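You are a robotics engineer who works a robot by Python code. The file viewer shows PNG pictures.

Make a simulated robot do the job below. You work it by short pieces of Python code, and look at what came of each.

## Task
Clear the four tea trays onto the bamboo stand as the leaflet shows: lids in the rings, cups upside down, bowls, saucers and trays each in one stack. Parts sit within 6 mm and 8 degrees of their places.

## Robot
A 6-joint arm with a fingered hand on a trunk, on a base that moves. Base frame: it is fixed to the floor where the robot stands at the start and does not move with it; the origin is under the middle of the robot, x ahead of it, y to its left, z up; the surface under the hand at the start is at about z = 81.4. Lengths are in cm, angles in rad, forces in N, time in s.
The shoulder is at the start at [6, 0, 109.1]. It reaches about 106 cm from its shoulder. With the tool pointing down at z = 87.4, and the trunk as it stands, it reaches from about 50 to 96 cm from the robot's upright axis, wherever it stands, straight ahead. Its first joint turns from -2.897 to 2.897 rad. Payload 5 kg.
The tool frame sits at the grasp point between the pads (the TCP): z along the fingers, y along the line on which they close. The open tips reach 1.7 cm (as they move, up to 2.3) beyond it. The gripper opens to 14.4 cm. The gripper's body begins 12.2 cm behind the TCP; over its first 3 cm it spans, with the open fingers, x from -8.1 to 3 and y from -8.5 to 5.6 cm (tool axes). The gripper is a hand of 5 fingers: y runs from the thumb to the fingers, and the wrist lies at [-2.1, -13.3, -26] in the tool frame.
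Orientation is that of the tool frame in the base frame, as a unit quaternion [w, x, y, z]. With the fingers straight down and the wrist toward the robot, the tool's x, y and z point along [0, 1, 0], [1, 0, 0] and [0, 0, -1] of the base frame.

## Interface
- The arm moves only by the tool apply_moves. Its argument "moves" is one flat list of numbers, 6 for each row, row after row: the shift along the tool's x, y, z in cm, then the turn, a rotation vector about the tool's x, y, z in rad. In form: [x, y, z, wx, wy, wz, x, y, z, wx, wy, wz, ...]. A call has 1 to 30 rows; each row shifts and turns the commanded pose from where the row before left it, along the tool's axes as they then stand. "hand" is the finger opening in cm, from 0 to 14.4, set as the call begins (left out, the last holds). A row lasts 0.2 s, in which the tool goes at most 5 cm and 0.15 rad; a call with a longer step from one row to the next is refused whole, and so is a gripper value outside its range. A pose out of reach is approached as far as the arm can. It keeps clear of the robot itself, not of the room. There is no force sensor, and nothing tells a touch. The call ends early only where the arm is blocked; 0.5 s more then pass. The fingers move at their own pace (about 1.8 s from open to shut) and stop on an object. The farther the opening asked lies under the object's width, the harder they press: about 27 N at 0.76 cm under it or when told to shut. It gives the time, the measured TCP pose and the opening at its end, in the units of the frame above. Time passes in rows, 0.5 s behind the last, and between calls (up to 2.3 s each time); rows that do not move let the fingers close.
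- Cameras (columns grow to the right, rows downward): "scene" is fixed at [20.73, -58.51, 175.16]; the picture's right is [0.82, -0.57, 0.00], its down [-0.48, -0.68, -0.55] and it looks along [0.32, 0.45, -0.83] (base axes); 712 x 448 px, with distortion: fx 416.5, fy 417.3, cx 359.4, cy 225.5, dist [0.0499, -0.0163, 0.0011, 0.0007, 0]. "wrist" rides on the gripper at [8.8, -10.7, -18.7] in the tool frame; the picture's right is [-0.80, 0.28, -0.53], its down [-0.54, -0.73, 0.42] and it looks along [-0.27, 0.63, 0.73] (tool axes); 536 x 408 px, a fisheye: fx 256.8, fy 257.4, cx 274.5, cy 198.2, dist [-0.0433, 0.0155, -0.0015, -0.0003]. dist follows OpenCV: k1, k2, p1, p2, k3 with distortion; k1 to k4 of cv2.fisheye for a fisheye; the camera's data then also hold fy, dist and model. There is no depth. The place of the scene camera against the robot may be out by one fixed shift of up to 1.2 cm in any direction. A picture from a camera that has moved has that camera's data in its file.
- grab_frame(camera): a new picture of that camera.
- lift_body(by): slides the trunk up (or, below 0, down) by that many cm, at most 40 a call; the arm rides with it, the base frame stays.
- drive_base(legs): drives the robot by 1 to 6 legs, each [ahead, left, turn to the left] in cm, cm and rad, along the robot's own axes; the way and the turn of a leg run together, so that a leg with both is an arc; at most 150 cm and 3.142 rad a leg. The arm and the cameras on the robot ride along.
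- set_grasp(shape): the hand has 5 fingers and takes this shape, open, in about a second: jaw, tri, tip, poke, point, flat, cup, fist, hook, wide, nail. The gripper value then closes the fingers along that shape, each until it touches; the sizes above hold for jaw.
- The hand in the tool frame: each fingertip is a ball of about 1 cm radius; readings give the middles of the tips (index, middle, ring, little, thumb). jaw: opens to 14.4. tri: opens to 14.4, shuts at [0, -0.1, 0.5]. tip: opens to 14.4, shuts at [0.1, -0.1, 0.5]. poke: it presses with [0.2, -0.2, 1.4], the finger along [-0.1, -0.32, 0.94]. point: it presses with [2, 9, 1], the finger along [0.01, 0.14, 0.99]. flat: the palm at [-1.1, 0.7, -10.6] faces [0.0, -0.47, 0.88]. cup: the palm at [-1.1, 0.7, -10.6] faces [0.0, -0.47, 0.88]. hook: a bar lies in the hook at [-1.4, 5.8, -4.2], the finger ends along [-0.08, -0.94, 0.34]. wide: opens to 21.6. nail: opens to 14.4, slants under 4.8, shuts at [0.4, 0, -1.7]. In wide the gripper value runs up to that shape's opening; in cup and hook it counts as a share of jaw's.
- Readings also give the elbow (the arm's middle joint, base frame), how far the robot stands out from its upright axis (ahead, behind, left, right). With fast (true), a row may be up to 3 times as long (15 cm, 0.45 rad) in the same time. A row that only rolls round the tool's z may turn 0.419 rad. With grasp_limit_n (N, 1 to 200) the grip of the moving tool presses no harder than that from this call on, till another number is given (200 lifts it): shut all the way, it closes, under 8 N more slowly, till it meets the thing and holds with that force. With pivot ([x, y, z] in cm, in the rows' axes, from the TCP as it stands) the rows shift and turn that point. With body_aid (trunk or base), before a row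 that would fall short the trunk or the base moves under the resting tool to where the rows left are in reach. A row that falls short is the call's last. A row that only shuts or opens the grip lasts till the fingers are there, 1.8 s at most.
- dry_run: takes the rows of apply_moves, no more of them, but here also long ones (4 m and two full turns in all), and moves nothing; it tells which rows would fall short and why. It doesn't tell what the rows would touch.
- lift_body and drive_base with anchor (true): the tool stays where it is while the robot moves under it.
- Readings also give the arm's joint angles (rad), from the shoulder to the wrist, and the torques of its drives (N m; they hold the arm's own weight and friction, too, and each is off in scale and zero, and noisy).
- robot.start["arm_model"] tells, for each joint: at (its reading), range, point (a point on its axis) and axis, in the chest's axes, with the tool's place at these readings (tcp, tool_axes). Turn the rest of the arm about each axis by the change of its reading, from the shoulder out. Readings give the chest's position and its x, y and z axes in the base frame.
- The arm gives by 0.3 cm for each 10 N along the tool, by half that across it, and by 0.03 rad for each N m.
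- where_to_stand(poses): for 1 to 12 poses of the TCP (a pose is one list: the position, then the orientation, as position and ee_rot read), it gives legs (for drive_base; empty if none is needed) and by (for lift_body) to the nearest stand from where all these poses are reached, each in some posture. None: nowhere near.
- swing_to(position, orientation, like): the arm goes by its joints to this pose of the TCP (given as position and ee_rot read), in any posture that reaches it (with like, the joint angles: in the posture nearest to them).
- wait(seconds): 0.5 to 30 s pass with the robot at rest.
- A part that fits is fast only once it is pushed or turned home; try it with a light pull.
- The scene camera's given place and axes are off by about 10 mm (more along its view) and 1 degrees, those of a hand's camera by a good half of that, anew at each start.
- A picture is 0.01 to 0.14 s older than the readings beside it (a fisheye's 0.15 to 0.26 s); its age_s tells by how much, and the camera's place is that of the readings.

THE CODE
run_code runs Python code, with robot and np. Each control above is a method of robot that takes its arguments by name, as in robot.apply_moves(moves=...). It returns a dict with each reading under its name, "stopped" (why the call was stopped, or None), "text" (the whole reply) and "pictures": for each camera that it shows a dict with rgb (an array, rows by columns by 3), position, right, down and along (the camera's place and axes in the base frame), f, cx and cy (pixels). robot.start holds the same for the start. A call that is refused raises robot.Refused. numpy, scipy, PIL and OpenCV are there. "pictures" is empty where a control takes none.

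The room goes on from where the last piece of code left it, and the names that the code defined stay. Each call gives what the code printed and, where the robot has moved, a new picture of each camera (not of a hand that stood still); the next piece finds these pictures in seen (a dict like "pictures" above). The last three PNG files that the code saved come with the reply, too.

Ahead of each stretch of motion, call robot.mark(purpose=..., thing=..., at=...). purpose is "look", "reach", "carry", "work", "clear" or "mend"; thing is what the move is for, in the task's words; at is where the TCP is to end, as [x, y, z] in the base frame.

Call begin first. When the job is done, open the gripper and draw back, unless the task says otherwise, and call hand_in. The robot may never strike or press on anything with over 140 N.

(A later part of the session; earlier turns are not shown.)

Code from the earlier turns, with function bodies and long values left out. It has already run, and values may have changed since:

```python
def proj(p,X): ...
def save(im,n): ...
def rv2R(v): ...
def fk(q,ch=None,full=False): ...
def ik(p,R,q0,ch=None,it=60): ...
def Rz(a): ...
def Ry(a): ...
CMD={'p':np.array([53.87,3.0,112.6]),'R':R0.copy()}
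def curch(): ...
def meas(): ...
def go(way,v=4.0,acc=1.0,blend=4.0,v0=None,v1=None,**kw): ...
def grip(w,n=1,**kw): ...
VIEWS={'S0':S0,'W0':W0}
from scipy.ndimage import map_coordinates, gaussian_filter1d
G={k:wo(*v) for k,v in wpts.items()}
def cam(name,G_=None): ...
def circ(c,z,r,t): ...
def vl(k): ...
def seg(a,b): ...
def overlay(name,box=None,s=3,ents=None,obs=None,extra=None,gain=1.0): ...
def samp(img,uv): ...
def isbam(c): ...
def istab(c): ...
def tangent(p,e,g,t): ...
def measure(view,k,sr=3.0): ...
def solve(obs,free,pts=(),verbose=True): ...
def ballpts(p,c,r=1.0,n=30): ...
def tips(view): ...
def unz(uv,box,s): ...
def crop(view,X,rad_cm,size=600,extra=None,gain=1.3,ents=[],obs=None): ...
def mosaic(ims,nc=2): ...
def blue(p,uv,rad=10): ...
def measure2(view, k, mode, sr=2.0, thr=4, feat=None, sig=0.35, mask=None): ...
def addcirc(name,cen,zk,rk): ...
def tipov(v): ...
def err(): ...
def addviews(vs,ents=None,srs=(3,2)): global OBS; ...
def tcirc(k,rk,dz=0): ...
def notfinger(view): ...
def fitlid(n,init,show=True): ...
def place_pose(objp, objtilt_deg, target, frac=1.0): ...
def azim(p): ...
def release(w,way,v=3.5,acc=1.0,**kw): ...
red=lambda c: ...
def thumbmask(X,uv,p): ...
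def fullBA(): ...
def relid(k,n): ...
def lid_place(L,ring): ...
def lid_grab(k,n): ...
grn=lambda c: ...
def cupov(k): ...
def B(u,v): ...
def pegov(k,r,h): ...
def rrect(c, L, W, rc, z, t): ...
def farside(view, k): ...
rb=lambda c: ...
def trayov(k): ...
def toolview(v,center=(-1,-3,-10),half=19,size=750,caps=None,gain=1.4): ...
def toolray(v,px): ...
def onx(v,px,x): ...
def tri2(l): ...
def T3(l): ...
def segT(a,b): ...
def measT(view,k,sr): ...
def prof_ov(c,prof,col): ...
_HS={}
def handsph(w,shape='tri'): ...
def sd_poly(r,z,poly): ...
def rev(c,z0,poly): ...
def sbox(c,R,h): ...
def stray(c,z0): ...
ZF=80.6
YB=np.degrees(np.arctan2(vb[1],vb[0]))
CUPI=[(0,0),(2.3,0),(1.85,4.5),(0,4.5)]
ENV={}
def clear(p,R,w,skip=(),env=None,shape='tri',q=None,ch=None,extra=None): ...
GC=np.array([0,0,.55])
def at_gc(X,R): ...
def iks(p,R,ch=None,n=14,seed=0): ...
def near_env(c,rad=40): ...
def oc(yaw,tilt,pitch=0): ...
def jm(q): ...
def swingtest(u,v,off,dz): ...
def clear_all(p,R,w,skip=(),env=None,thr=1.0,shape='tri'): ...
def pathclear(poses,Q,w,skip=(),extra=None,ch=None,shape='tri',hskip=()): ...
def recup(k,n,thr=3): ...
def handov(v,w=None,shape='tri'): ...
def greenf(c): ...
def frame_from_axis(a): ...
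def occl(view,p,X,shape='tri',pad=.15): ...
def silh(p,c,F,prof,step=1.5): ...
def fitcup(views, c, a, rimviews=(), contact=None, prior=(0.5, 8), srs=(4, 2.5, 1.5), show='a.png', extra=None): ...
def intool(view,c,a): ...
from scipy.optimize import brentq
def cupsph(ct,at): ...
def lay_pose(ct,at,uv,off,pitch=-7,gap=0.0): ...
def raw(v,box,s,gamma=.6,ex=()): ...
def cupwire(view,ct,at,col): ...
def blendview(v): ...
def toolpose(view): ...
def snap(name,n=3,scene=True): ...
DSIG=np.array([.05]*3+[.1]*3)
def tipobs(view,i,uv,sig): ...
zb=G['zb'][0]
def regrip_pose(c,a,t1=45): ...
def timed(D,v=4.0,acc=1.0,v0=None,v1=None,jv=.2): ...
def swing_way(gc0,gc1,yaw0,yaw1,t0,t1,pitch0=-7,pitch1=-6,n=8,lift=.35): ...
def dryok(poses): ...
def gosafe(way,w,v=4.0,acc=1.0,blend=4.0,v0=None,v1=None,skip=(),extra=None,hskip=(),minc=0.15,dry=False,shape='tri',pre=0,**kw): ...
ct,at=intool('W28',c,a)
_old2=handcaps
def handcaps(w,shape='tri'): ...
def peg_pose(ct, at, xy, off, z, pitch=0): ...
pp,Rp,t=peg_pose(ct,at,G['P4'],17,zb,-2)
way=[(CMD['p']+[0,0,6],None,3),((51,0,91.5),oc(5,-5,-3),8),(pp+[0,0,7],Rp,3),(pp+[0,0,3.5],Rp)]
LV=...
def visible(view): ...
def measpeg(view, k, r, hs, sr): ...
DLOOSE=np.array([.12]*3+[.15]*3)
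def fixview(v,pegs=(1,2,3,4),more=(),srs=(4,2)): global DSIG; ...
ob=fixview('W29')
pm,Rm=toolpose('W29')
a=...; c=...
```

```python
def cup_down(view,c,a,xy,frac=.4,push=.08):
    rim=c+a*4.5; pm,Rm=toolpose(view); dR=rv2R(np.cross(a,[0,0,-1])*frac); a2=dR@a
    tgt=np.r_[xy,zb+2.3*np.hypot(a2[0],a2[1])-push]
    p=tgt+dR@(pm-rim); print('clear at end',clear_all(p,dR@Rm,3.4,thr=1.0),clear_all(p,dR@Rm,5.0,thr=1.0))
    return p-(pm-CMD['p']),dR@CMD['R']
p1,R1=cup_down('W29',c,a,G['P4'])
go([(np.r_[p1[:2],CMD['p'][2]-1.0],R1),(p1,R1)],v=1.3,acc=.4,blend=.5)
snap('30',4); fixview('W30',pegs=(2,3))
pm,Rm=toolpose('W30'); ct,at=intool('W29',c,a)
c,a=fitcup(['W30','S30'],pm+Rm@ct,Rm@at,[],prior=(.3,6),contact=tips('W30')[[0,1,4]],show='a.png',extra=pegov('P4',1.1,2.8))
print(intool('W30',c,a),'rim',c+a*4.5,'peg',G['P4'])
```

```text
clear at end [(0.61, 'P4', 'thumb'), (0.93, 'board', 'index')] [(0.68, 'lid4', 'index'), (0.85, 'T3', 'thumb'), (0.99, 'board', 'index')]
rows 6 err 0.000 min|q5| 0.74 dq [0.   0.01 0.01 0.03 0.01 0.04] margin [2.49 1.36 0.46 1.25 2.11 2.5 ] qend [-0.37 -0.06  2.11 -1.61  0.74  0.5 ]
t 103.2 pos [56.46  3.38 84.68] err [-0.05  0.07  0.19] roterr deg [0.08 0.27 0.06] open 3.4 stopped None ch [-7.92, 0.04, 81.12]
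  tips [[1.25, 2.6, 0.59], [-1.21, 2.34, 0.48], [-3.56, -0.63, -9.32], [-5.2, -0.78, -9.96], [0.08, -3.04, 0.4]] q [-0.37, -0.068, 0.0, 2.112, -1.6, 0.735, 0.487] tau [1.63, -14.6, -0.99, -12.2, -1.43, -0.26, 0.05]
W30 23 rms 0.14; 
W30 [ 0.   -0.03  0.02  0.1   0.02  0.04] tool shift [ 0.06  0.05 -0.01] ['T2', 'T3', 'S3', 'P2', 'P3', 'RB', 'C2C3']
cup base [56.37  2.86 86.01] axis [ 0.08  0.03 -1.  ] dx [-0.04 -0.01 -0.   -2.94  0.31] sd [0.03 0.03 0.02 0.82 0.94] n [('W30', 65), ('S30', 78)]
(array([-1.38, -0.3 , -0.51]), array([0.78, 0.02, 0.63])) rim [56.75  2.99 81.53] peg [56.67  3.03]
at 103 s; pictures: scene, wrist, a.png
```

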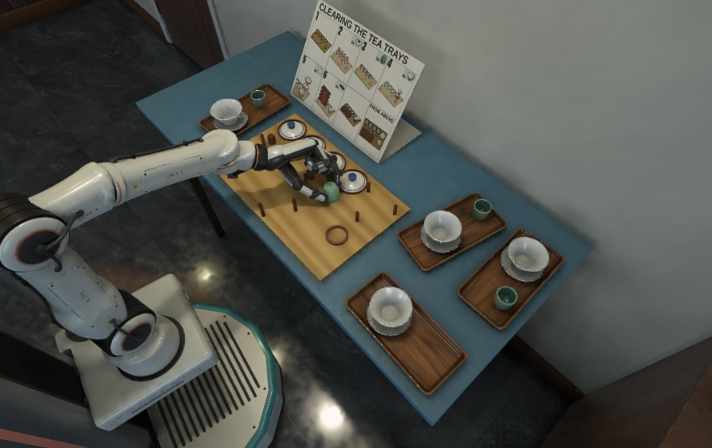

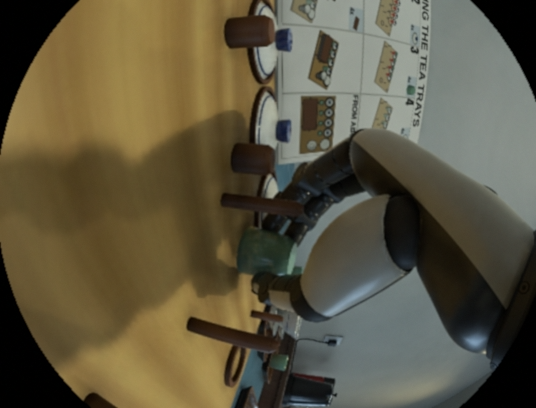

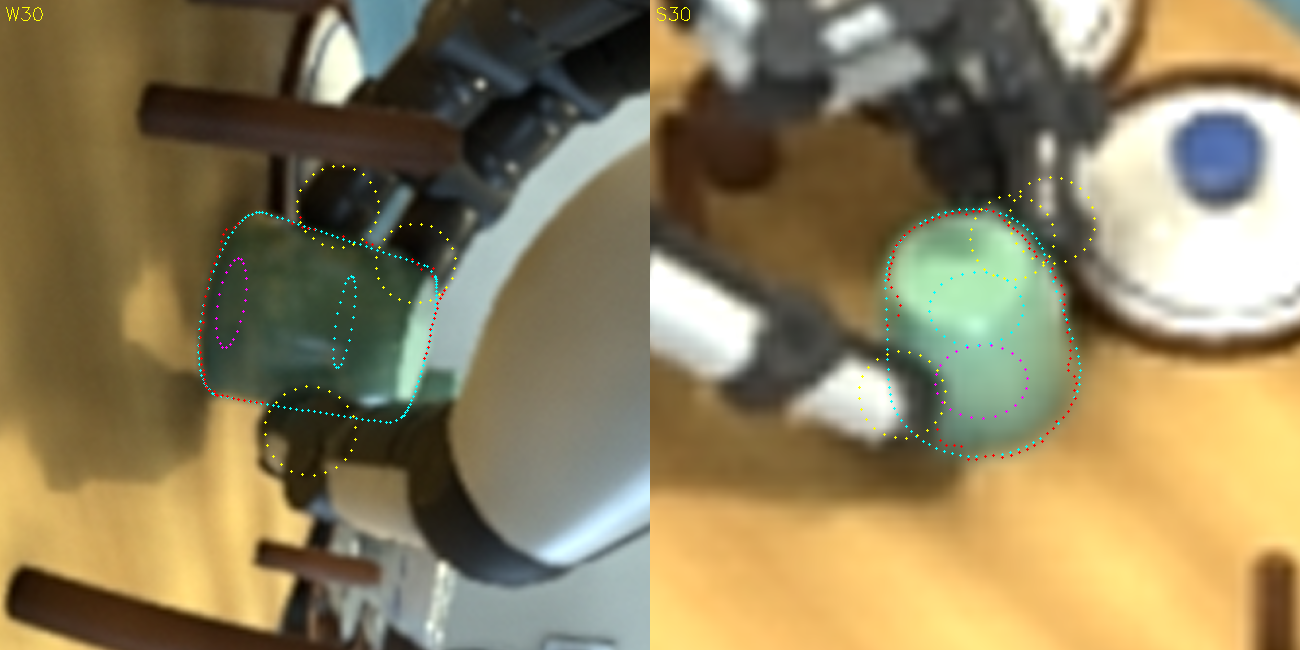

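```python
ENV['cup4']=rev(G['P4'],zb,CUPI)
robot.mark(purpose='clear',thing='cup',at=(CMD['p']+[0,0,7]).tolist())
gosafe([(CMD['p']+[0,0,4.5],None),(CMD['p']+[1.5,-1.5,8],oc(YB+10,-42,-2))],5.3,v=3,acc=.8,v0=.5,pre=1,hand=5.3,skip=['P4'])
snap('31',3); fixview('W31',pegs=(2,3))
c,a=fitcup(['W31','S31'],np.r_[G['P4'],zb+4.5],[0,0,-1],[],prior=(.4,4),show='a.png',extra=pegov('P4',1.1,2.8)); print('rim',c+a*4.5,G['P4'])
for k,yaws in [('cB',range(-66,-35,5)),('cC',range(-75,-10,10))]:
  for yaw in yaws:
    R=oc(yaw,34,-3); p=at_gc(np.r_[G[k],ZF+3.1],R); q,e,_=ik(p,R,np.array([-np.radians(azim(p)),.7,1.4,.2,.8,-.2]),curch()); q2,e2,_=ik(p+[0,0,6],R,q,curch())
    print(k,yaw,clear_all(p,R,5.8,[k],thr=1.5),q,round(e,3),q2[2].round(2),round(e2,3))
```

```text
rows 10 err 0.000 min|q5| 0.73 dq [0.02 0.02 0.07 0.11 0.03 0.1 ] margin [2.49 1.37 0.45 1.25 1.98 2.5 ] qend [-0.29 -0.04  1.8  -1.1   0.88 -0.03]
clear [0.57, 0.69, 0.76, 0.87, 1.27, 2.29, 3.3, 4.19, 4.83, 5.14] (0.57, 'lid4', 'index')
t 106.6 pos [58.05  1.89 92.73] err [0.04 0.08 0.24] roterr deg [-0.11  0.12  0.1 ] open 5.21 stopped None ch [-7.92, 0.03, 81.12]
  tips [[1.29, 3.63, 0.61], [-1.2, 3.65, 0.47], [-3.52, -0.98, -7.94], [-5.26, -1.24, -8.79], [-0.07, -3.83, 0.38]] q [-0.293, -0.042, 0.0, 1.798, -1.094, 0.881, -0.04] tau [0.36, -15.62, -0.85, -12.79, -1.36, -2.22, 0.13]
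W31 223 rms 0.53; 
W31 [-0.11 -0.06  0.08 -0.   -0.09 -0.33] tool shift [ 0.06  0.03 -0.14] ['T2', 'T3', 'S1', 'S3', 'P2', 'P3', 'RB', 'C1C2', 'C2C3', 'L2', 'L3', 'L4']
cup base [56.72  2.9  85.74] axis [-0.01 -0.02 -1.  ] dx [ 0.03 -0.18 -0.17  0.52 -1.19] sd [0.03 0.03 0.03 1.17 1.21] n [('W31', 105), ('S31', 83)]
rim [56.68  2.81 81.25] [56.67  3.03]
cB -66 [(-0.0, 'bB', 'little'), (1.32, 'yB', 'middle')] [ 0.26  0.81  0.83 -0.55  0.77  1.06] 0.0 0.61 0.0
cB -61 [(0.58, 'bB', 'little'), (1.38, 'yB', 'middle')] [ 0.29  0.81  0.82 -0.4   0.74  0.89] 0.0 0.61 0.0
cB -56 [(1.25, 'bB', 'little'), (1.45, 'yB', 'middle')] [ 0.32  0.83  0.8  -0.25  0.73  0.7 ] 0.0 0.57 0.0
cB -51 [(1.37, 'yB', 'middle')] [ 0.34  0.85  0.76 -0.11  0.75  0.5 ] 0.0 0.5 0.0
cB -46 [(1.12, 'yB', 'middle')] [0.37 0.89 0.69 0.01 0.8  0.31] 0.0 0.35 0.0
cB -41 [(0.91, 'yB', 'middle'), (1.24, 'bB', 'thumb')] [0.39 0.95 0.59 0.09 0.89 0.14] 0.0 0.03 0.021
cB -36 [(0.73, 'yB', 'middle'), (1.03, 'bB', 'thumb')] [0.41 1.05 0.41 0.13 1.02 0.  ] 0.0 0.41 0.053
cC -75 [(0.36, 'yC', 'middle')] [ 0.58  0.66  1.07 -0.34  0.61  0.87] 0.0 0.92 0.0
cC -65 [(0.36, 'yC', 'middle')] [0.64 0.7  1.01 0.01 0.64 0.42] 0.0 0.86 0.0
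cC -55 [(0.36, 'yC', 'middle')] [0.69 0.77 0.9  0.23 0.77 0.03] 0.0 0.71 0.0
cC -45 [(0.36, 'yC', 'middle')] [ 0.73  0.89  0.69  0.32  0.98 -0.25] 0.0 0.33 0.0
cC -35 [(0.37, 'yC', 'middle')] [ 0.76  1.1   0.32  0.29  1.28 -0.43] 0.042 0.33 0.09
cC -25 [(0.5, 'yC', 'middle')] [ 0.78  1.11  0.33  0.33  1.4  -0.63] 0.131 0.33 0.189
cC -15 [(0.77, 'yC', 'middle')] [ 0.8   1.12  0.33  0.34  1.55 -0.82] 0.241 0.33 0.296
at 107 s; pictures: scene, wrist, a.png
```

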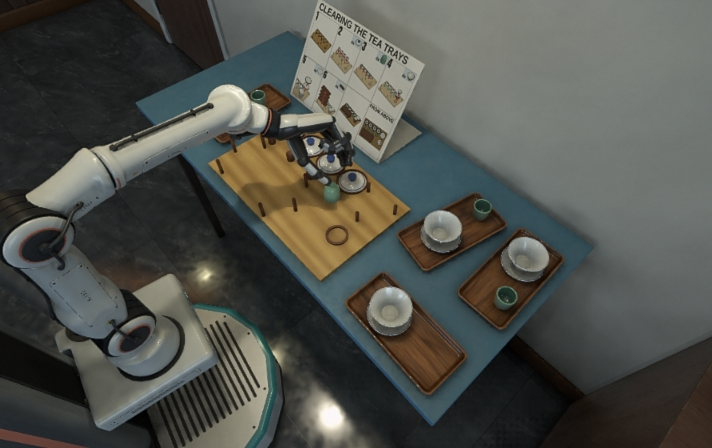

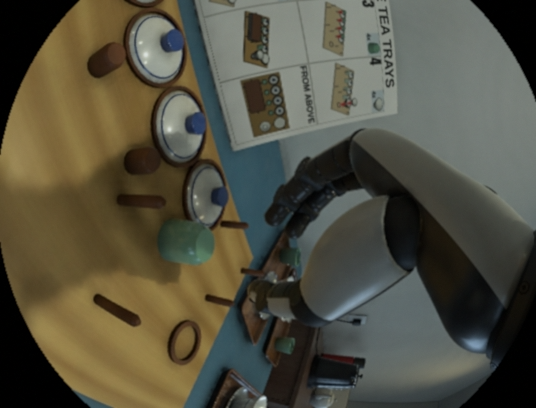

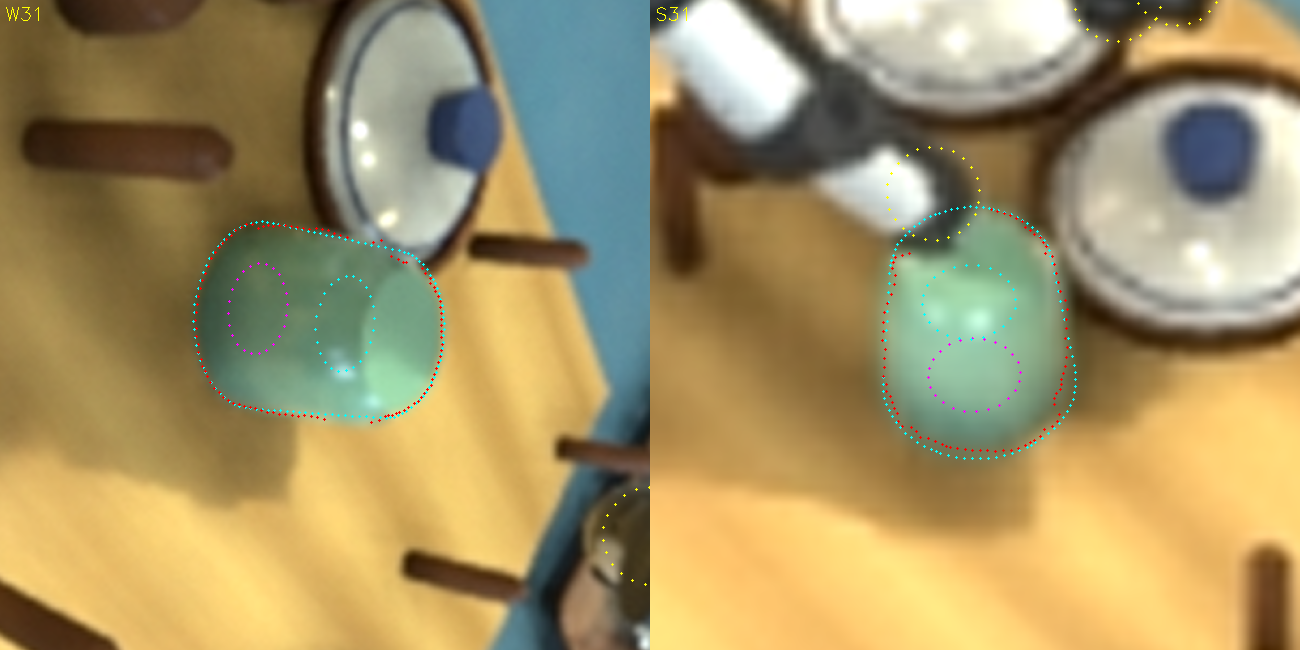

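```python
def cup_reach(k,yaw,mid,n,tilt=34):
    Rg=oc(yaw,tilt,-3); pg=at_gc(np.r_[G[k],ZF+3.08],Rg)
    robot.mark(purpose='reach',thing='cup',at=pg.tolist())
    back=-np.r_[G[k]-curch()[:2],0]/np.linalg.norm(G[k]-curch()[:2])
    gosafe(mid+[(pg+[0,0,8]+back*1.5,Rg,4),(pg+[0,0,3.8],Rg)],6.0,v=4.5,acc=1.1,hand=6.0)
    snap(n); o=recup(k,n)
    save(crop('W'+n,np.r_[G[k],85],8,700,tipov('W'+n)+cupov(k),ents=[k+'_rim'],obs=[o],gain=1.6),'a.png')
cup_reach('cB',-55,[((72,-12,95),oc(-25,5,-3),12)],'32')
```

```text
rows 17 err 0.000 min|q5| 0.85 dq [0.06 0.08 0.11 0.1  0.05 0.12] margin [2.54 1.21 0.62 1.77 1.78 2.39] qend [ 0.32  0.85  0.67 -0.25  0.85  0.62]
clear [5.33, 5.45, 5.79, 6.25, 7.06, 7.53, 8.53, 7.82, 7.36, 7.12, 6.47, 6.18, 5.56, 5.4, 3.65, 2.16, 1.62] (1.62, 'cB', 'middle')
t 111.2 pos [ 85.96 -24.58  87.85] err [-0.01  0.04 -0.09] roterr deg [-0.16  0.12 -0.02] open 5.81 stopped None ch [-7.93, 0.12, 81.31]
  tips [[1.25, 3.98, 0.56], [-1.21, 3.92, 0.46], [-3.52, -0.98, -7.94], [-5.26, -1.24, -8.79], [-0.06, -4.11, 0.35]] q [0.323, 0.836, 0.0, 0.689, -0.251, 0.845, 0.618] tau [0.44, -33.06, -1.1, -13.07, 0.01, -3.52, -0.16]
W32 46 rms 0.47; 
cB [ 86.24 -24.46] -> [ 86.2  -24.44]
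at 111 s; pictures: scene, wrist, a.png
```

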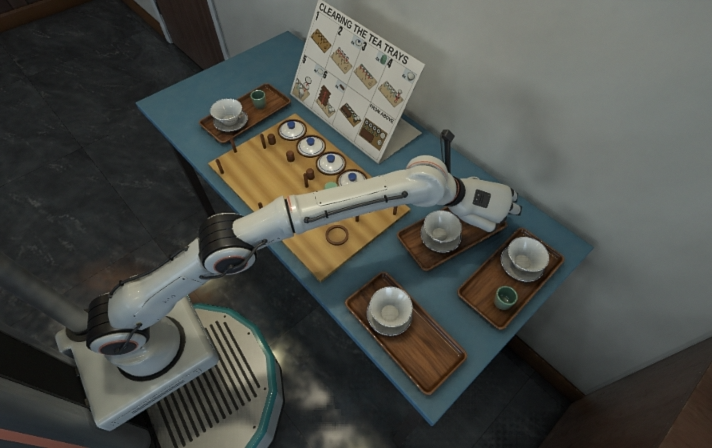

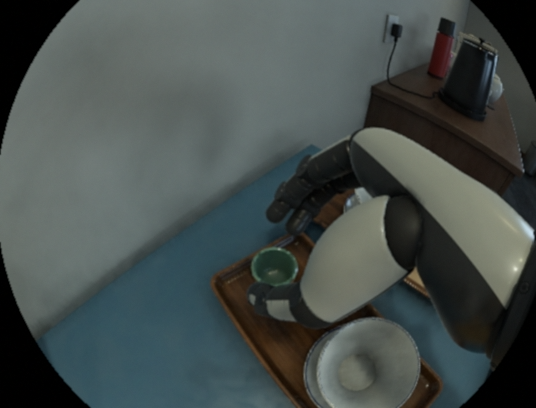

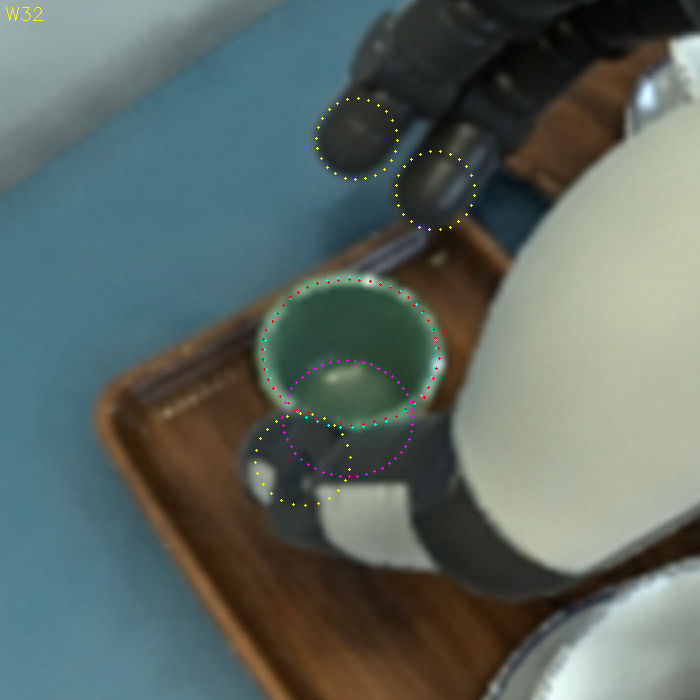

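```python
def cup_grab(k,n):
    Rg=CMD['R']; pg=at_gc(np.r_[G[k],ZF+3.08],Rg)-Rg[:,1]*.1
    go([(pg-err()*[.8,.3,.8],Rg)],v=2,acc=.6)
    grip(0.0,1,grasp_limit_n=9)
    snap(n); del ENV[k]
    c,a=fitcup(['W'+n],np.r_[G[k],ZF],[0,0,1],['W'+n],contact=tips('W'+n)[[0,1,4]]); ct,at=intool('W'+n,c,a); print(ct,at); return ct,at
ct,at=cup_grab('cB','33')
def laycheck(ct,at,uv,off,w=5.8):
    pl,Rl,t=lay_pose(ct,at,uv,off,gap=.15); env=near_env(B(*uv),30); env={k:f for k,f in env.items() if k not in('board','table')}
    cbase=pl+Rl@ct; xv=Rz(YB+off)[:,1]; gc1=np.r_[(cbase+xv*1.55)[:2],zb+2.05]; out=[clear(pl,Rl,w,env=env)]
    for p,R,_ in swing_way(pl+Rl@GC,gc1,YB+off,YB+off,t,45,n=6): out.append(clear(p,R,w,env=env))
    X=pl+cupsph(ct,at)[0]@Rl.T; out.append(min((round(float(f(X).min()),2),k,'cup') for k,f in env.items()))
    return min(out)
def laysearch(ct,at,us,vs,offs,top=6):
    res=sorted([(laycheck(ct,at,(u,v),off),float(u),float(v),off) for u in us for v in vs for off in offs],key=lambda x:-x[0][0])
    for r_ in res[:top]: print(r_)
    return (res[0][1],res[0][2]),res[0][3]
LAY=laysearch(ct,at,np.arange(9.5,13,.75),np.arange(-11.5,-7,.75),(-32,-24,-16,-8))
```

```text
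rows 5 err 0.000 min|q5| 0.72 dq [0.   0.01 0.04 0.01 0.04 0.01] margin [2.54 1.21 0.65 2.61 2.02 2.34] qend [ 0.32  0.83  0.8  -0.22  0.72  0.66]
t 112.5 pos [ 85.87 -24.44  84.33] err [-0.02  0.08  0.13] roterr deg [-0.16  0.12 -0.02] open 5.81 stopped None ch [-7.93, 0.12, 81.31]
  tips [[1.25, 3.98, 0.56], [-1.21, 3.92, 0.46], [-3.52, -0.98, -7.94], [-5.26, -1.24, -8.79], [-0.06, -4.11, 0.35]] q [0.321, 0.813, 0.0, 0.819, -0.223, 0.719, 0.663] tau [0.91, -33.49, -1.22, -12.57, -0.02, -3.67, -0.14]
t 113.8 pos [ 85.85 -24.42  84.34] err [-0.04  0.1   0.14] roterr deg [ 0.01  0.05 -0.1 ] open 3.8 stopped None ch [-7.93, 0.13, 81.31]
  tips [[1.27, 2.83, 0.62], [-1.2, 2.78, 0.53], [-3.5, -0.99, -8.05], [-5.09, -1.24, -8.92], [0.01, -3.13, 0.43]] q [0.321, 0.813, 0.0, 0.819, -0.225, 0.721, 0.663] tau [1.16, -32.45, -1.64, -12.67, -0.28, -3.34, -0.16]
cup base [ 85.96 -24.3   80.57] axis [-0.01  0.02  1.  ] dx [-0.26  0.19 -0.04  0.48 -1.39] sd [0.05 0.05 0.07 1.   1.03] n [('W33', 52), ('W33', 48)]
[-1.97 -0.23  3.17] [ 0.56  0.03 -0.83]
((1.01, 'RB', 'middle'), 12.5, -11.5, -32)
((0.76, 'cup4', 'index'), 9.5, -9.25, -32)
((0.76, 'RB', 'middle'), 11.75, -11.5, -8)
((0.72, 'RB', 'middle'), 11.75, -10.75, -32)
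((0.63, 'RB', 'middle'), 10.25, -9.25, -32)
((0.62, 'RB', 'middle'), 11.0, -10.0, -32)
at 114 s; pictures: scene, wrist, a.png
```

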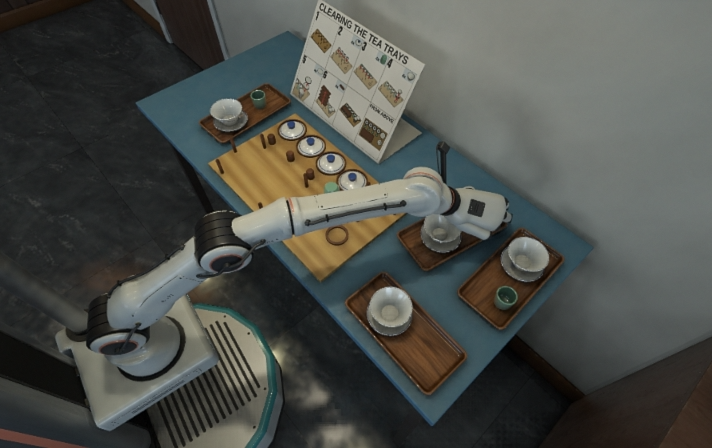

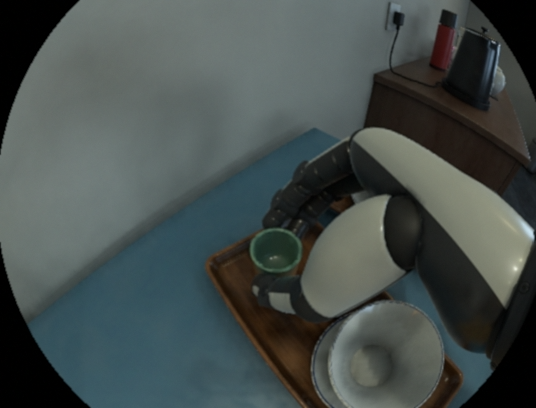

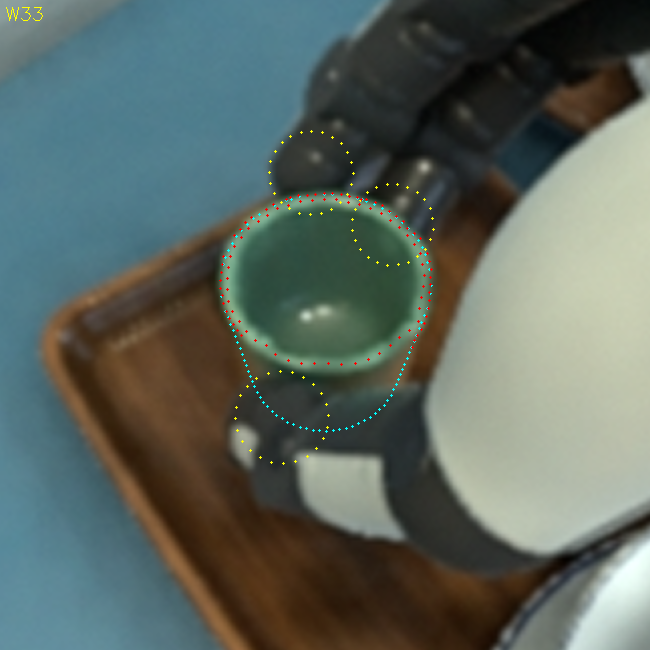

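```python
def layik(uv,off):
    c=B(*uv); ch=curch(); R=oc(YB+off,0,-6); q0=ik(at_gc(np.r_[c,zb+2.2],R),R,np.array([-np.radians(azim(c)),-.2,2.2,0,.6,0]),ch)[0]; Q=[q0];E=0
    for sgn,lim in((1,45),(-1,53)):
        q=q0
        for t in np.linspace(0,lim,6)[1:]:
            R=oc(YB+off,sgn*t,-6); q,e,_=ik(at_gc(np.r_[c,zb+2.2]-Rz(YB+off)[:,1]*1.5*(t*sgn+53)/98,R),R,q,ch); Q.append(q); E=max(E,e)
    Q=np.array(Q); return round(E,3),round(min(fk(q,ch,True)[2][2][0]-ch[0] for q in Q),1),Q[:,2].max().round(2),Q[:,4].min().round(2)
for uv,off in [((12.5,-11.5),-32),((9.5,-9.25),-32),((11.75,-11.5),-8),((10,-8.3),-24)]: print(uv,off,layik(uv,off),laycheck(ct,at,uv,off))
res=sorted([(laycheck(ct,at,(u,v),off),float(u),float(v),off) for u in np.arange(-14,-5,1.5) for v in np.arange(-11,-5,1.5) for off in (0,12,24,36)],key=lambda x:-x[0][0])
for r_ in res[:8]: print(r_,layik(r_[1:3],r_[3]))
```

```text
(12.5, -11.5) -32 (np.float64(0.0), np.float64(-7.0), np.float64(2.45), np.float64(0.6)) (1.01, 'RB', 'middle')
(9.5, -9.25) -32 (np.float64(0.0), np.float64(-6.2), np.float64(2.46), np.float64(0.55)) (0.76, 'cup4', 'index')
(11.75, -11.5) -8 (np.float64(0.0), np.float64(-5.8), np.float64(2.29), np.float64(0.67)) (0.76, 'RB', 'middle')
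(10, -8.3) -24 (np.float64(0.0), np.float64(-3.8), np.float64(2.35), np.float64(0.6)) (0.0, 'cup4', 'index')
((0.82, 'T3', 'palm'), -12.5, -11.0, 24) (np.float64(0.0), np.float64(-2.5), np.float64(2.26), np.float64(0.64))
((0.76, 'T5', 'thumb'), -12.5, -11.0, 0) (np.float64(0.0), np.float64(-4.9), np.float64(2.4), np.float64(0.58))
((0.69, 'T5', 'thumb'), -14.0, -11.0, 0) (np.float64(0.0), np.float64(-4.7), np.float64(2.41), np.float64(0.56))
((0.64, 'T6', 'index'), -14.0, -11.0, 36) (np.float64(0.0), np.float64(-2.3), np.float64(2.36), np.float64(0.57))
((0.64, 'T3', 'palm'), -11.0, -11.0, 24) (np.float64(0.0), np.float64(-3.2), np.float64(2.29), np.float64(0.63))
((0.64, 'T2', 'ring'), -9.5, -8.0, 12) (np.float64(0.0), np.float64(-1.0), np.float64(2.17), np.float64(0.63))
((0.59, 'T3', 'palm'), -12.5, -11.0, 12) (np.float64(0.0), np.float64(-3.2), np.float64(2.26), np.float64(0.65))
((0.56, 'T4', 'thumb'), -9.5, -9.5, 24) (np.float64(0.0), np.float64(-2.4), np.float64(2.29), np.float64(0.62))
at 114 s; pictures: none, as the robot has not moved
```

```python
def creep(ct,at,deg):
    R=Ry(deg); return GC+R@(ct-GC),R@at
def cup_lay(ct,at,mid,n,cdeg=3):
    global tl
    ct2,at2=creep(ct,at,cdeg)
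    pl,Rl,tl=lay_pose(ct2,at2,*LAY,gap=.03); pl=pl-[-.1,0,.15]
    robot.mark(purpose='carry',thing='cup',at=pl.tolist())
    back=-np.r_[CMD['p'][:2]-curch()[:2],0]; back/=np.linalg.norm(back)
    way=[(CMD['p']+[0,0,7.5]+back*.8,None,3.5)]+mid+[(pl+[0,0,9],Rl,4),(pl,Rl)]
    gosafe(way,3.7,v=4,acc=.8,v1=.35,extra=cupsph(ct,at),minc=.05)
    snap(n,3); pm,Rm=toolpose('W'+n)
    return fitcup(['S'+n],pm+Rm@ct2,Rm@at2,[],contact=tips('W'+n)[[0,1,4]],prior=(.25,6))
print(creep(ct,at,3))
LAY=((-12.5,-11),22)
c,a=cup_lay(ct,at,[((60,-2,95),oc(-10,0,-5),14)],'34')
print(tips('W34')[[0,1,4],2]-zb)
```

```text
(array([-1.83, -0.23,  3.27]), array([ 0.52,  0.03, -0.85]))
rows 28 err 0.000 min|q5| 0.72 dq [0.13 0.12 0.16 0.17 0.09 0.09] margin [1.84 1.21 0.32 1.15 1.49 2.34] qend [-1.02 -0.13  2.24 -1.71  1.32  0.57]
clear [1.4, 1.84, 3.36, 5.54, 5.24, 5.07, 5.13, 6.06, 6.68, 7.57, 8.1, 7.35, 6.57, 6.61, 6.52, 5.53, 5.79, 7.59, 8.44, 8.81, 7.82, 5.72, 3.96, 2.76, 1.91, 1.16, 0.52, 0.21] (0.21, 'board', 'index')
held  [0.51, 1.93, 4.0, 5.1, 3.25, 2.69, 3.33, 4.75, 4.59, 5.4, 6.4, 6.41, 4.99, 4.44, 4.58, 4.39, 4.15, 5.63, 7.88, 8.92, 8.16, 6.37, 4.7, 3.04, 1.72, 0.73, 0.1, -0.22] (-0.22, 'board')
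t 120.6 pos [40.09 21.88 83.69] err [0.04 0.01 0.02] roterr deg [0.12 0.02 0.  ] open 3.54 stopped None ch [-7.86, 0.1, 81.08]
  tips [[1.17, 2.72, 0.61], [-1.2, 2.78, 0.53], [-3.59, -0.64, -9.32], [-5.21, -0.75, -10.02], [-0.26, -2.94, 0.38]] q [-1.023, -0.136, 0.0, 2.236, -1.702, 1.325, 0.564] tau [1.57, -11.42, -1.53, -10.95, -2.24, 0.19, 0.15]
cup base [41.83 18.75 83.43] axis [-0.5   0.86  0.09] dx [ 0.03  0.14  0.23  1.16 -0.72] sd [0.04 0.11 0.12 2.11 2.82] n [('S34', 74)]
[1.32 3.25 1.9 ]
at 121 s; pictures: scene, wrist, a.png
```

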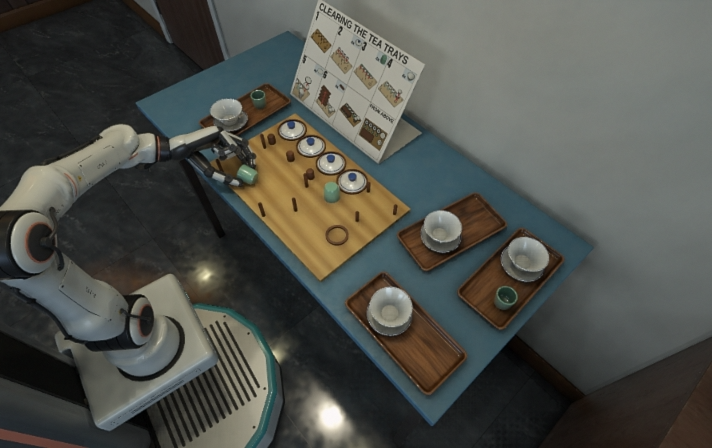

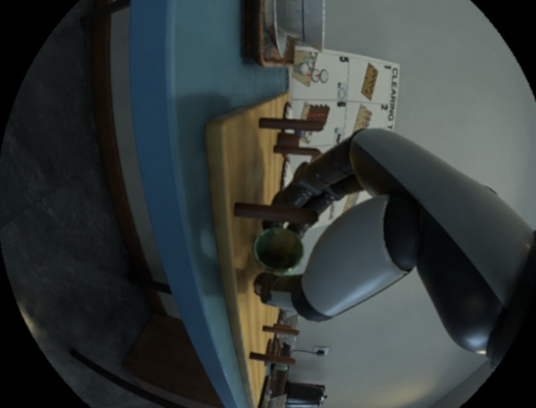

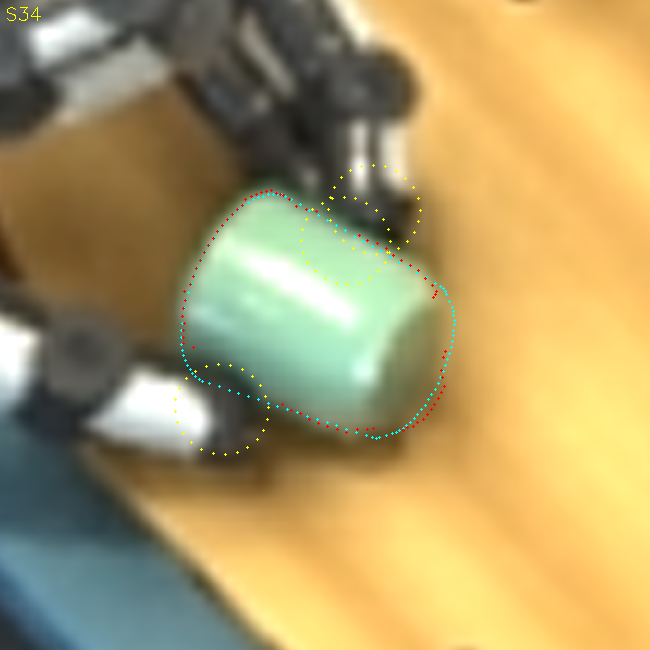

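```python
def cup_swing(c,a,n,t1=45,s=1.55):
    ah=np.r_[a[:2],0]/np.linalg.norm(a[:2]); yaw=np.degrees(np.arctan2(ah[1],ah[0]))-90
    gc1=np.r_[(c+ah*s)[:2],zb+2.0]; gc0=CMD['p']+CMD['R']@GC
    way=swing_way(gc0,gc1,YB+LAY[1],yaw,tl,t1)
    robot.mark(purpose='reach',thing='cup',at=way[-1][0].tolist())
    gosafe(way,5.8,v=4,acc=1.0,minc=.05,pre=1,hand=5.8)
    snap(n,3); fixview('W'+n,pegs=())
    c=np.r_[c[:2],zb+1.85]; a=ah*.995+[0,0,.1]
    c,a=fitcup(['W'+n,'S'+n],c,a,[],prior=(.5,5))
    ct,at=intool('W'+n,c,a); d=GC-ct; print('in tool',ct,at,'s',d@at,'off axis',d-at*(d@at),'tips z',tips('W'+n)[:,2]-zb)
    return c,a
c,a=cup_swing(c,a,'35')
```

```text
rows 21 err 0.000 min|q5| 0.64 dq [0.09 0.06 0.01 0.2  0.13 0.19] margin [1.84 1.08 0.33 1.16 1.51 1.6 ] qend [ 0.13 -0.03  2.13  0.81  1.36 -1.4 ]
clear [0.34, 0.37, 0.44, 0.52, 0.63, 0.73, 0.77, 0.78, 0.79, 0.8, 0.8, 0.81, 0.82, 0.83, 0.83, 0.81, 0.73, 0.64, 0.58, 0.53, 0.49] (0.34, 'board', 'index')
t 126.3 pos [41.13 19.85 83.78] err [-0.08  0.11 -0.02] roterr deg [ 0.23  0.25 -0.18] open 5.62 stopped None ch [-7.83, 0.05, 81.08]
  tips [[1.27, 3.88, 0.58], [-1.24, 3.84, 0.56], [-3.48, -0.95, -7.77], [-5.21, -1.18, -8.83], [-0.1, -4.07, 0.42]] q [0.126, -0.026, 0.0, 2.128, 0.81, 1.358, -1.396] tau [0.46, -14.02, -0.65, -10.66, 2.27, 2.17, -0.16]
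W35 41 rms 0.26; 
W35 [-0.14 -0.09  0.07 -0.13  0.24 -0.25] tool shift [ 0.03  0.07 -0.  ] ['T1', 'T4', 'T5', 'T6', 'C1C2', 'C4C1']
cup base [41.81 18.55 83.77] axis [-0.48  0.88  0.06] dx [ 0.02 -0.17  0.41 -1.28 -2.44] sd [0.05 0.13 0.13 1.32 1.76] n [('W35', 69), ('S35', 35)]
in tool [-1.05 -0.14 -1.03] [0.75 0.03 0.67] s 1.8370755444256082 off axis [-0.32  0.09  0.36] tips z [3.26 1.5  5.3  4.81 1.6 ]
at 126 s; pictures: scene, wrist, a.png
```

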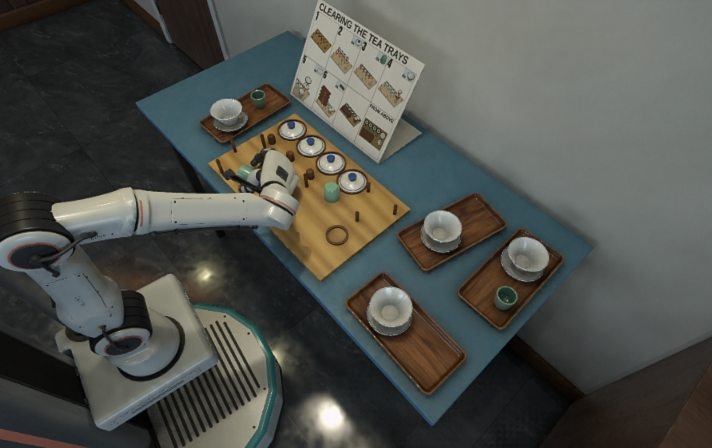

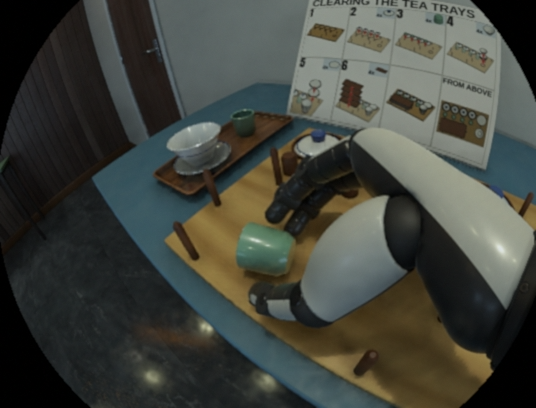

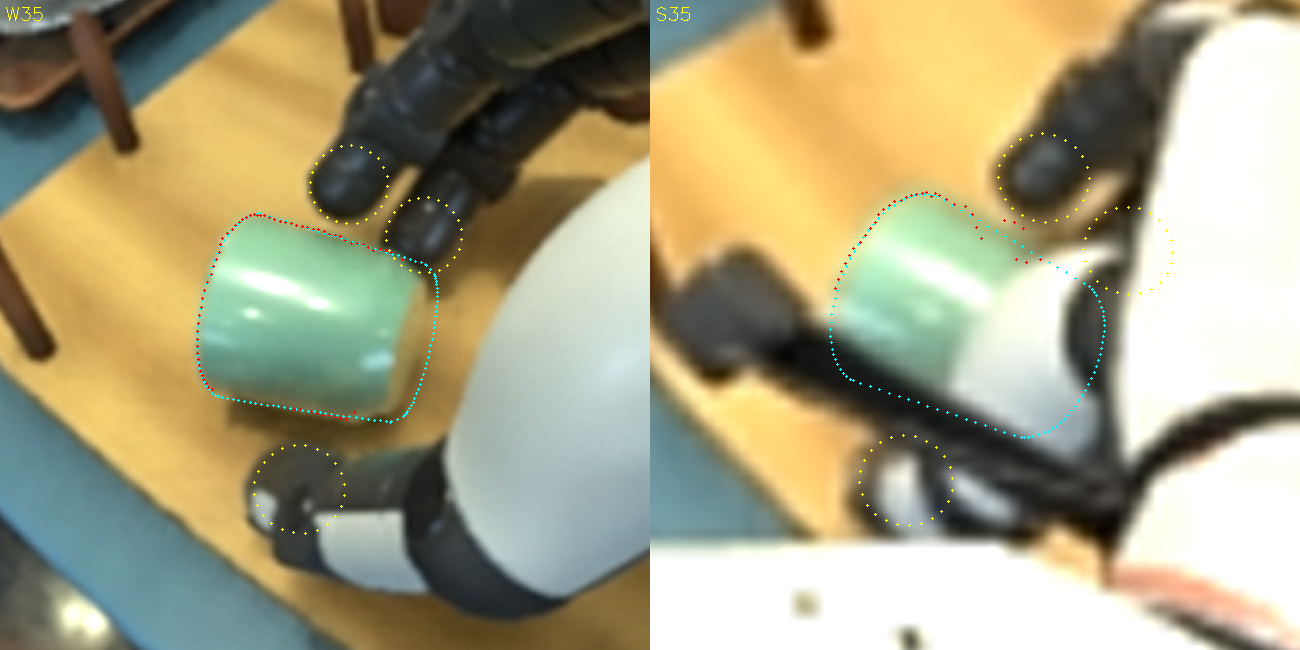

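```python
def cup_regrab(c,a,n,nprev):
    grip(0.0,1,grasp_limit_n=9)
    snap(n,3); G['dW'+n]=G['dW'+nprev].copy()
    ah=np.r_[a[:2],0]/np.linalg.norm(a[:2])
    c,a=fitcup(['W'+n],np.r_[c[:2],zb+1.87],ah*.995+[0,0,.1],[],prior=(.25,3),contact=tips('W'+n)[[0,1,4]])
    ct,at=intool('W'+n,c,a); print(c,a,ct,at); return ct,at
ct,at=cup_regrab(c,a,'36','35')
for pitch in (-2,-4):
  for off in (-4,0,3,6):
    p,R,t=peg_pose(ct,at,G['P3'],off,zb,pitch); print(pitch,off,round(t,1),clear_all(p,R,3.4,['board','P3'],thr=1.3),clear_all(p,R,5.0,['board','P3'],thr=1.3))
for off in (72,76,80,84):
    p,R,t=peg_pose(ct,at,G['P3'],off,zb,0); q,e,_=ik(p,R,np.array([0,-.3,2.3,1.1,.7,-2.8]),curch()); print(off,clear_all(p,R,3.4,['board','P3'],thr=1.3),clear_all(p,R,5.0,['board','P3'],thr=1.3),q,round(e,3))
```

```text
t 127.6 pos [41.13 19.8  83.82] err [-0.08  0.06  0.02] roterr deg [ 0.14  0.19 -0.3 ] open 3.18 stopped None ch [-7.83, 0.05, 81.08]
  tips [[1.33, 2.53, 0.62], [-1.33, 2.68, 0.59], [-3.48, -0.97, -8.01], [-5.07, -1.23, -8.89], [0.03, -2.96, 0.36]] q [0.127, -0.026, 0.0, 2.128, 0.808, 1.358, -1.395] tau [1.1, -13.25, -1.14, -10.26, 2.24, 2.28, -0.19]
cup base [41.66 18.95 83.23] axis [-0.53  0.85  0.05] dx [-0.27  0.34 -0.17  3.72 -2.65] sd [0.03 0.07 0.07 1.14 1.6 ] n [('W36', 65)]
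[41.66 18.95 83.23] [-0.53  0.85  0.05] [-1.13 -0.1  -0.29] [ 0.75 -0.04  0.67]
-2 -4 -48.2 [(0.8, 'T2', 'thumb'), (0.87, 'lid3', 'index')] [(0.24, 'lid3', 'index'), (0.93, 'T2', 'thumb')]
-2 0 -48.2 [(0.6, 'T2', 'thumb'), (0.95, 'lid3', 'index')] [(0.6, 'lid3', 'index'), (0.69, 'T2', 'thumb')]
-2 3 -48.2 [(0.45, 'T2', 'thumb'), (1.01, 'lid3', 'index')] [(0.52, 'T2', 'thumb'), (0.72, 'lid3', 'index')]
-2 6 -48.2 [(0.31, 'T2', 'thumb'), (1.07, 'lid3', 'index')] [(0.34, 'T2', 'thumb'), (0.77, 'lid3', 'index')]
-4 -4 -48.2 [(0.8, 'T2', 'thumb'), (0.95, 'T6', 'camera'), (1.0, 'lid3', 'index')] [(0.39, 'lid3', 'index'), (0.95, 'T6', 'camera'), (0.96, 'T2', 'thumb')]
-4 0 -48.2 [(0.6, 'T2', 'thumb'), (1.1, 'lid3', 'index')] [(0.72, 'T2', 'thumb'), (0.72, 'lid3', 'index')]
-4 3 -48.2 [(0.44, 'T2', 'thumb'), (1.16, 'lid3', 'index')] [(0.54, 'T2', 'thumb'), (0.86, 'lid3', 'index')]
-4 6 -48.2 [(0.29, 'T2', 'thumb'), (1.22, 'lid3', 'index')] [(0.36, 'T2', 'thumb'), (0.91, 'lid3', 'index')]
72 [(-0.29, 'T2', 'thumb'), (1.26, 'P2', 'index')] [(0.35, 'T2', 'thumb'), (0.73, 'P2', 'index')] [-0.05 -0.18  2.17  1.07  0.61 -2.7 ] 0.0
76 [(-0.05, 'T2', 'thumb')] [(0.59, 'T2', 'thumb'), (0.93, 'P2', 'index')] [-0.01 -0.15  2.15  1.05  0.72 -2.8 ] 0.0
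80 [(0.19, 'T2', 'thumb')] [(0.83, 'T2', 'thumb'), (1.16, 'P2', 'index')] [ 0.03 -0.13  2.13  1.02  0.82 -2.88] 0.0
84 [(0.43, 'T2', 'thumb')] [(1.07, 'T2', 'thumb')] [ 0.06 -0.1   2.1   0.98  0.93 -2.96] 0.0
at 128 s; pictures: scene, wrist, a.png
```

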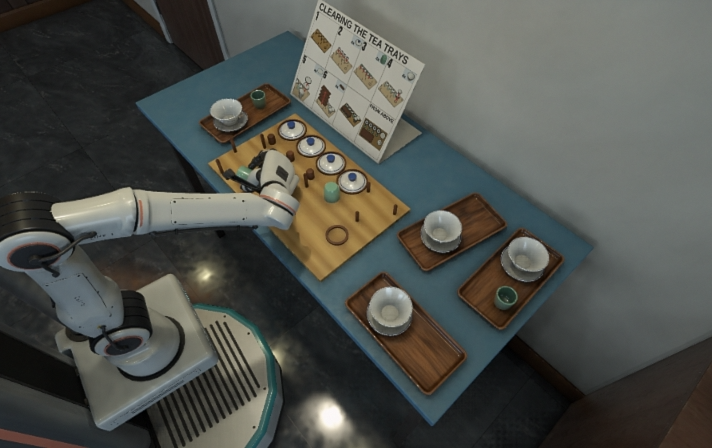

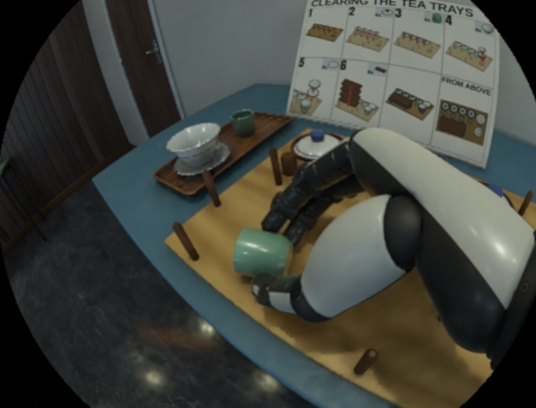

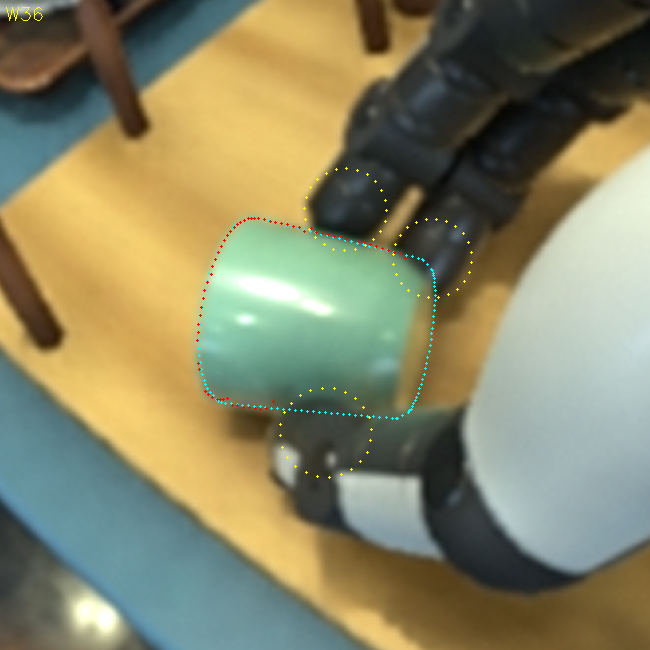

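```python
save(mosaic([raw(v,(225,195,325,310),6,gamma=.7,ex=tipov(v)) for v in ['W27','W28','W35','W36']]),'a.png')
c2,a2=fitcup(['W36','S36'],np.r_[41.66,18.95,zb+1.87],[-.53,.85,.1],[],prior=(.2,2),contact=tips('W36')[[0,1,4]],show='b.png'); print(intool('W36',c2,a2)); F=frame_from_axis(a2); print((tips('W36')[[0,1,4]]-c2)@F)
```

```text
cup base [41.65 18.99 83.16] axis [-0.54  0.84  0.08] dx [-0.04  0.03 -0.17  0.95 -1.24] sd [0.03 0.06 0.07 0.96 1.29] n [('W36', 72), ('S36', 29)]
(array([-1.15, -0.09, -0.21]), array([ 0.76, -0.04,  0.64]))
[[ 1.12  2.67  2.31]
 [-0.57  2.82  0.25]
 [ 0.17 -2.82  1.39]]
at 128 s; pictures: a.png, b.png
```

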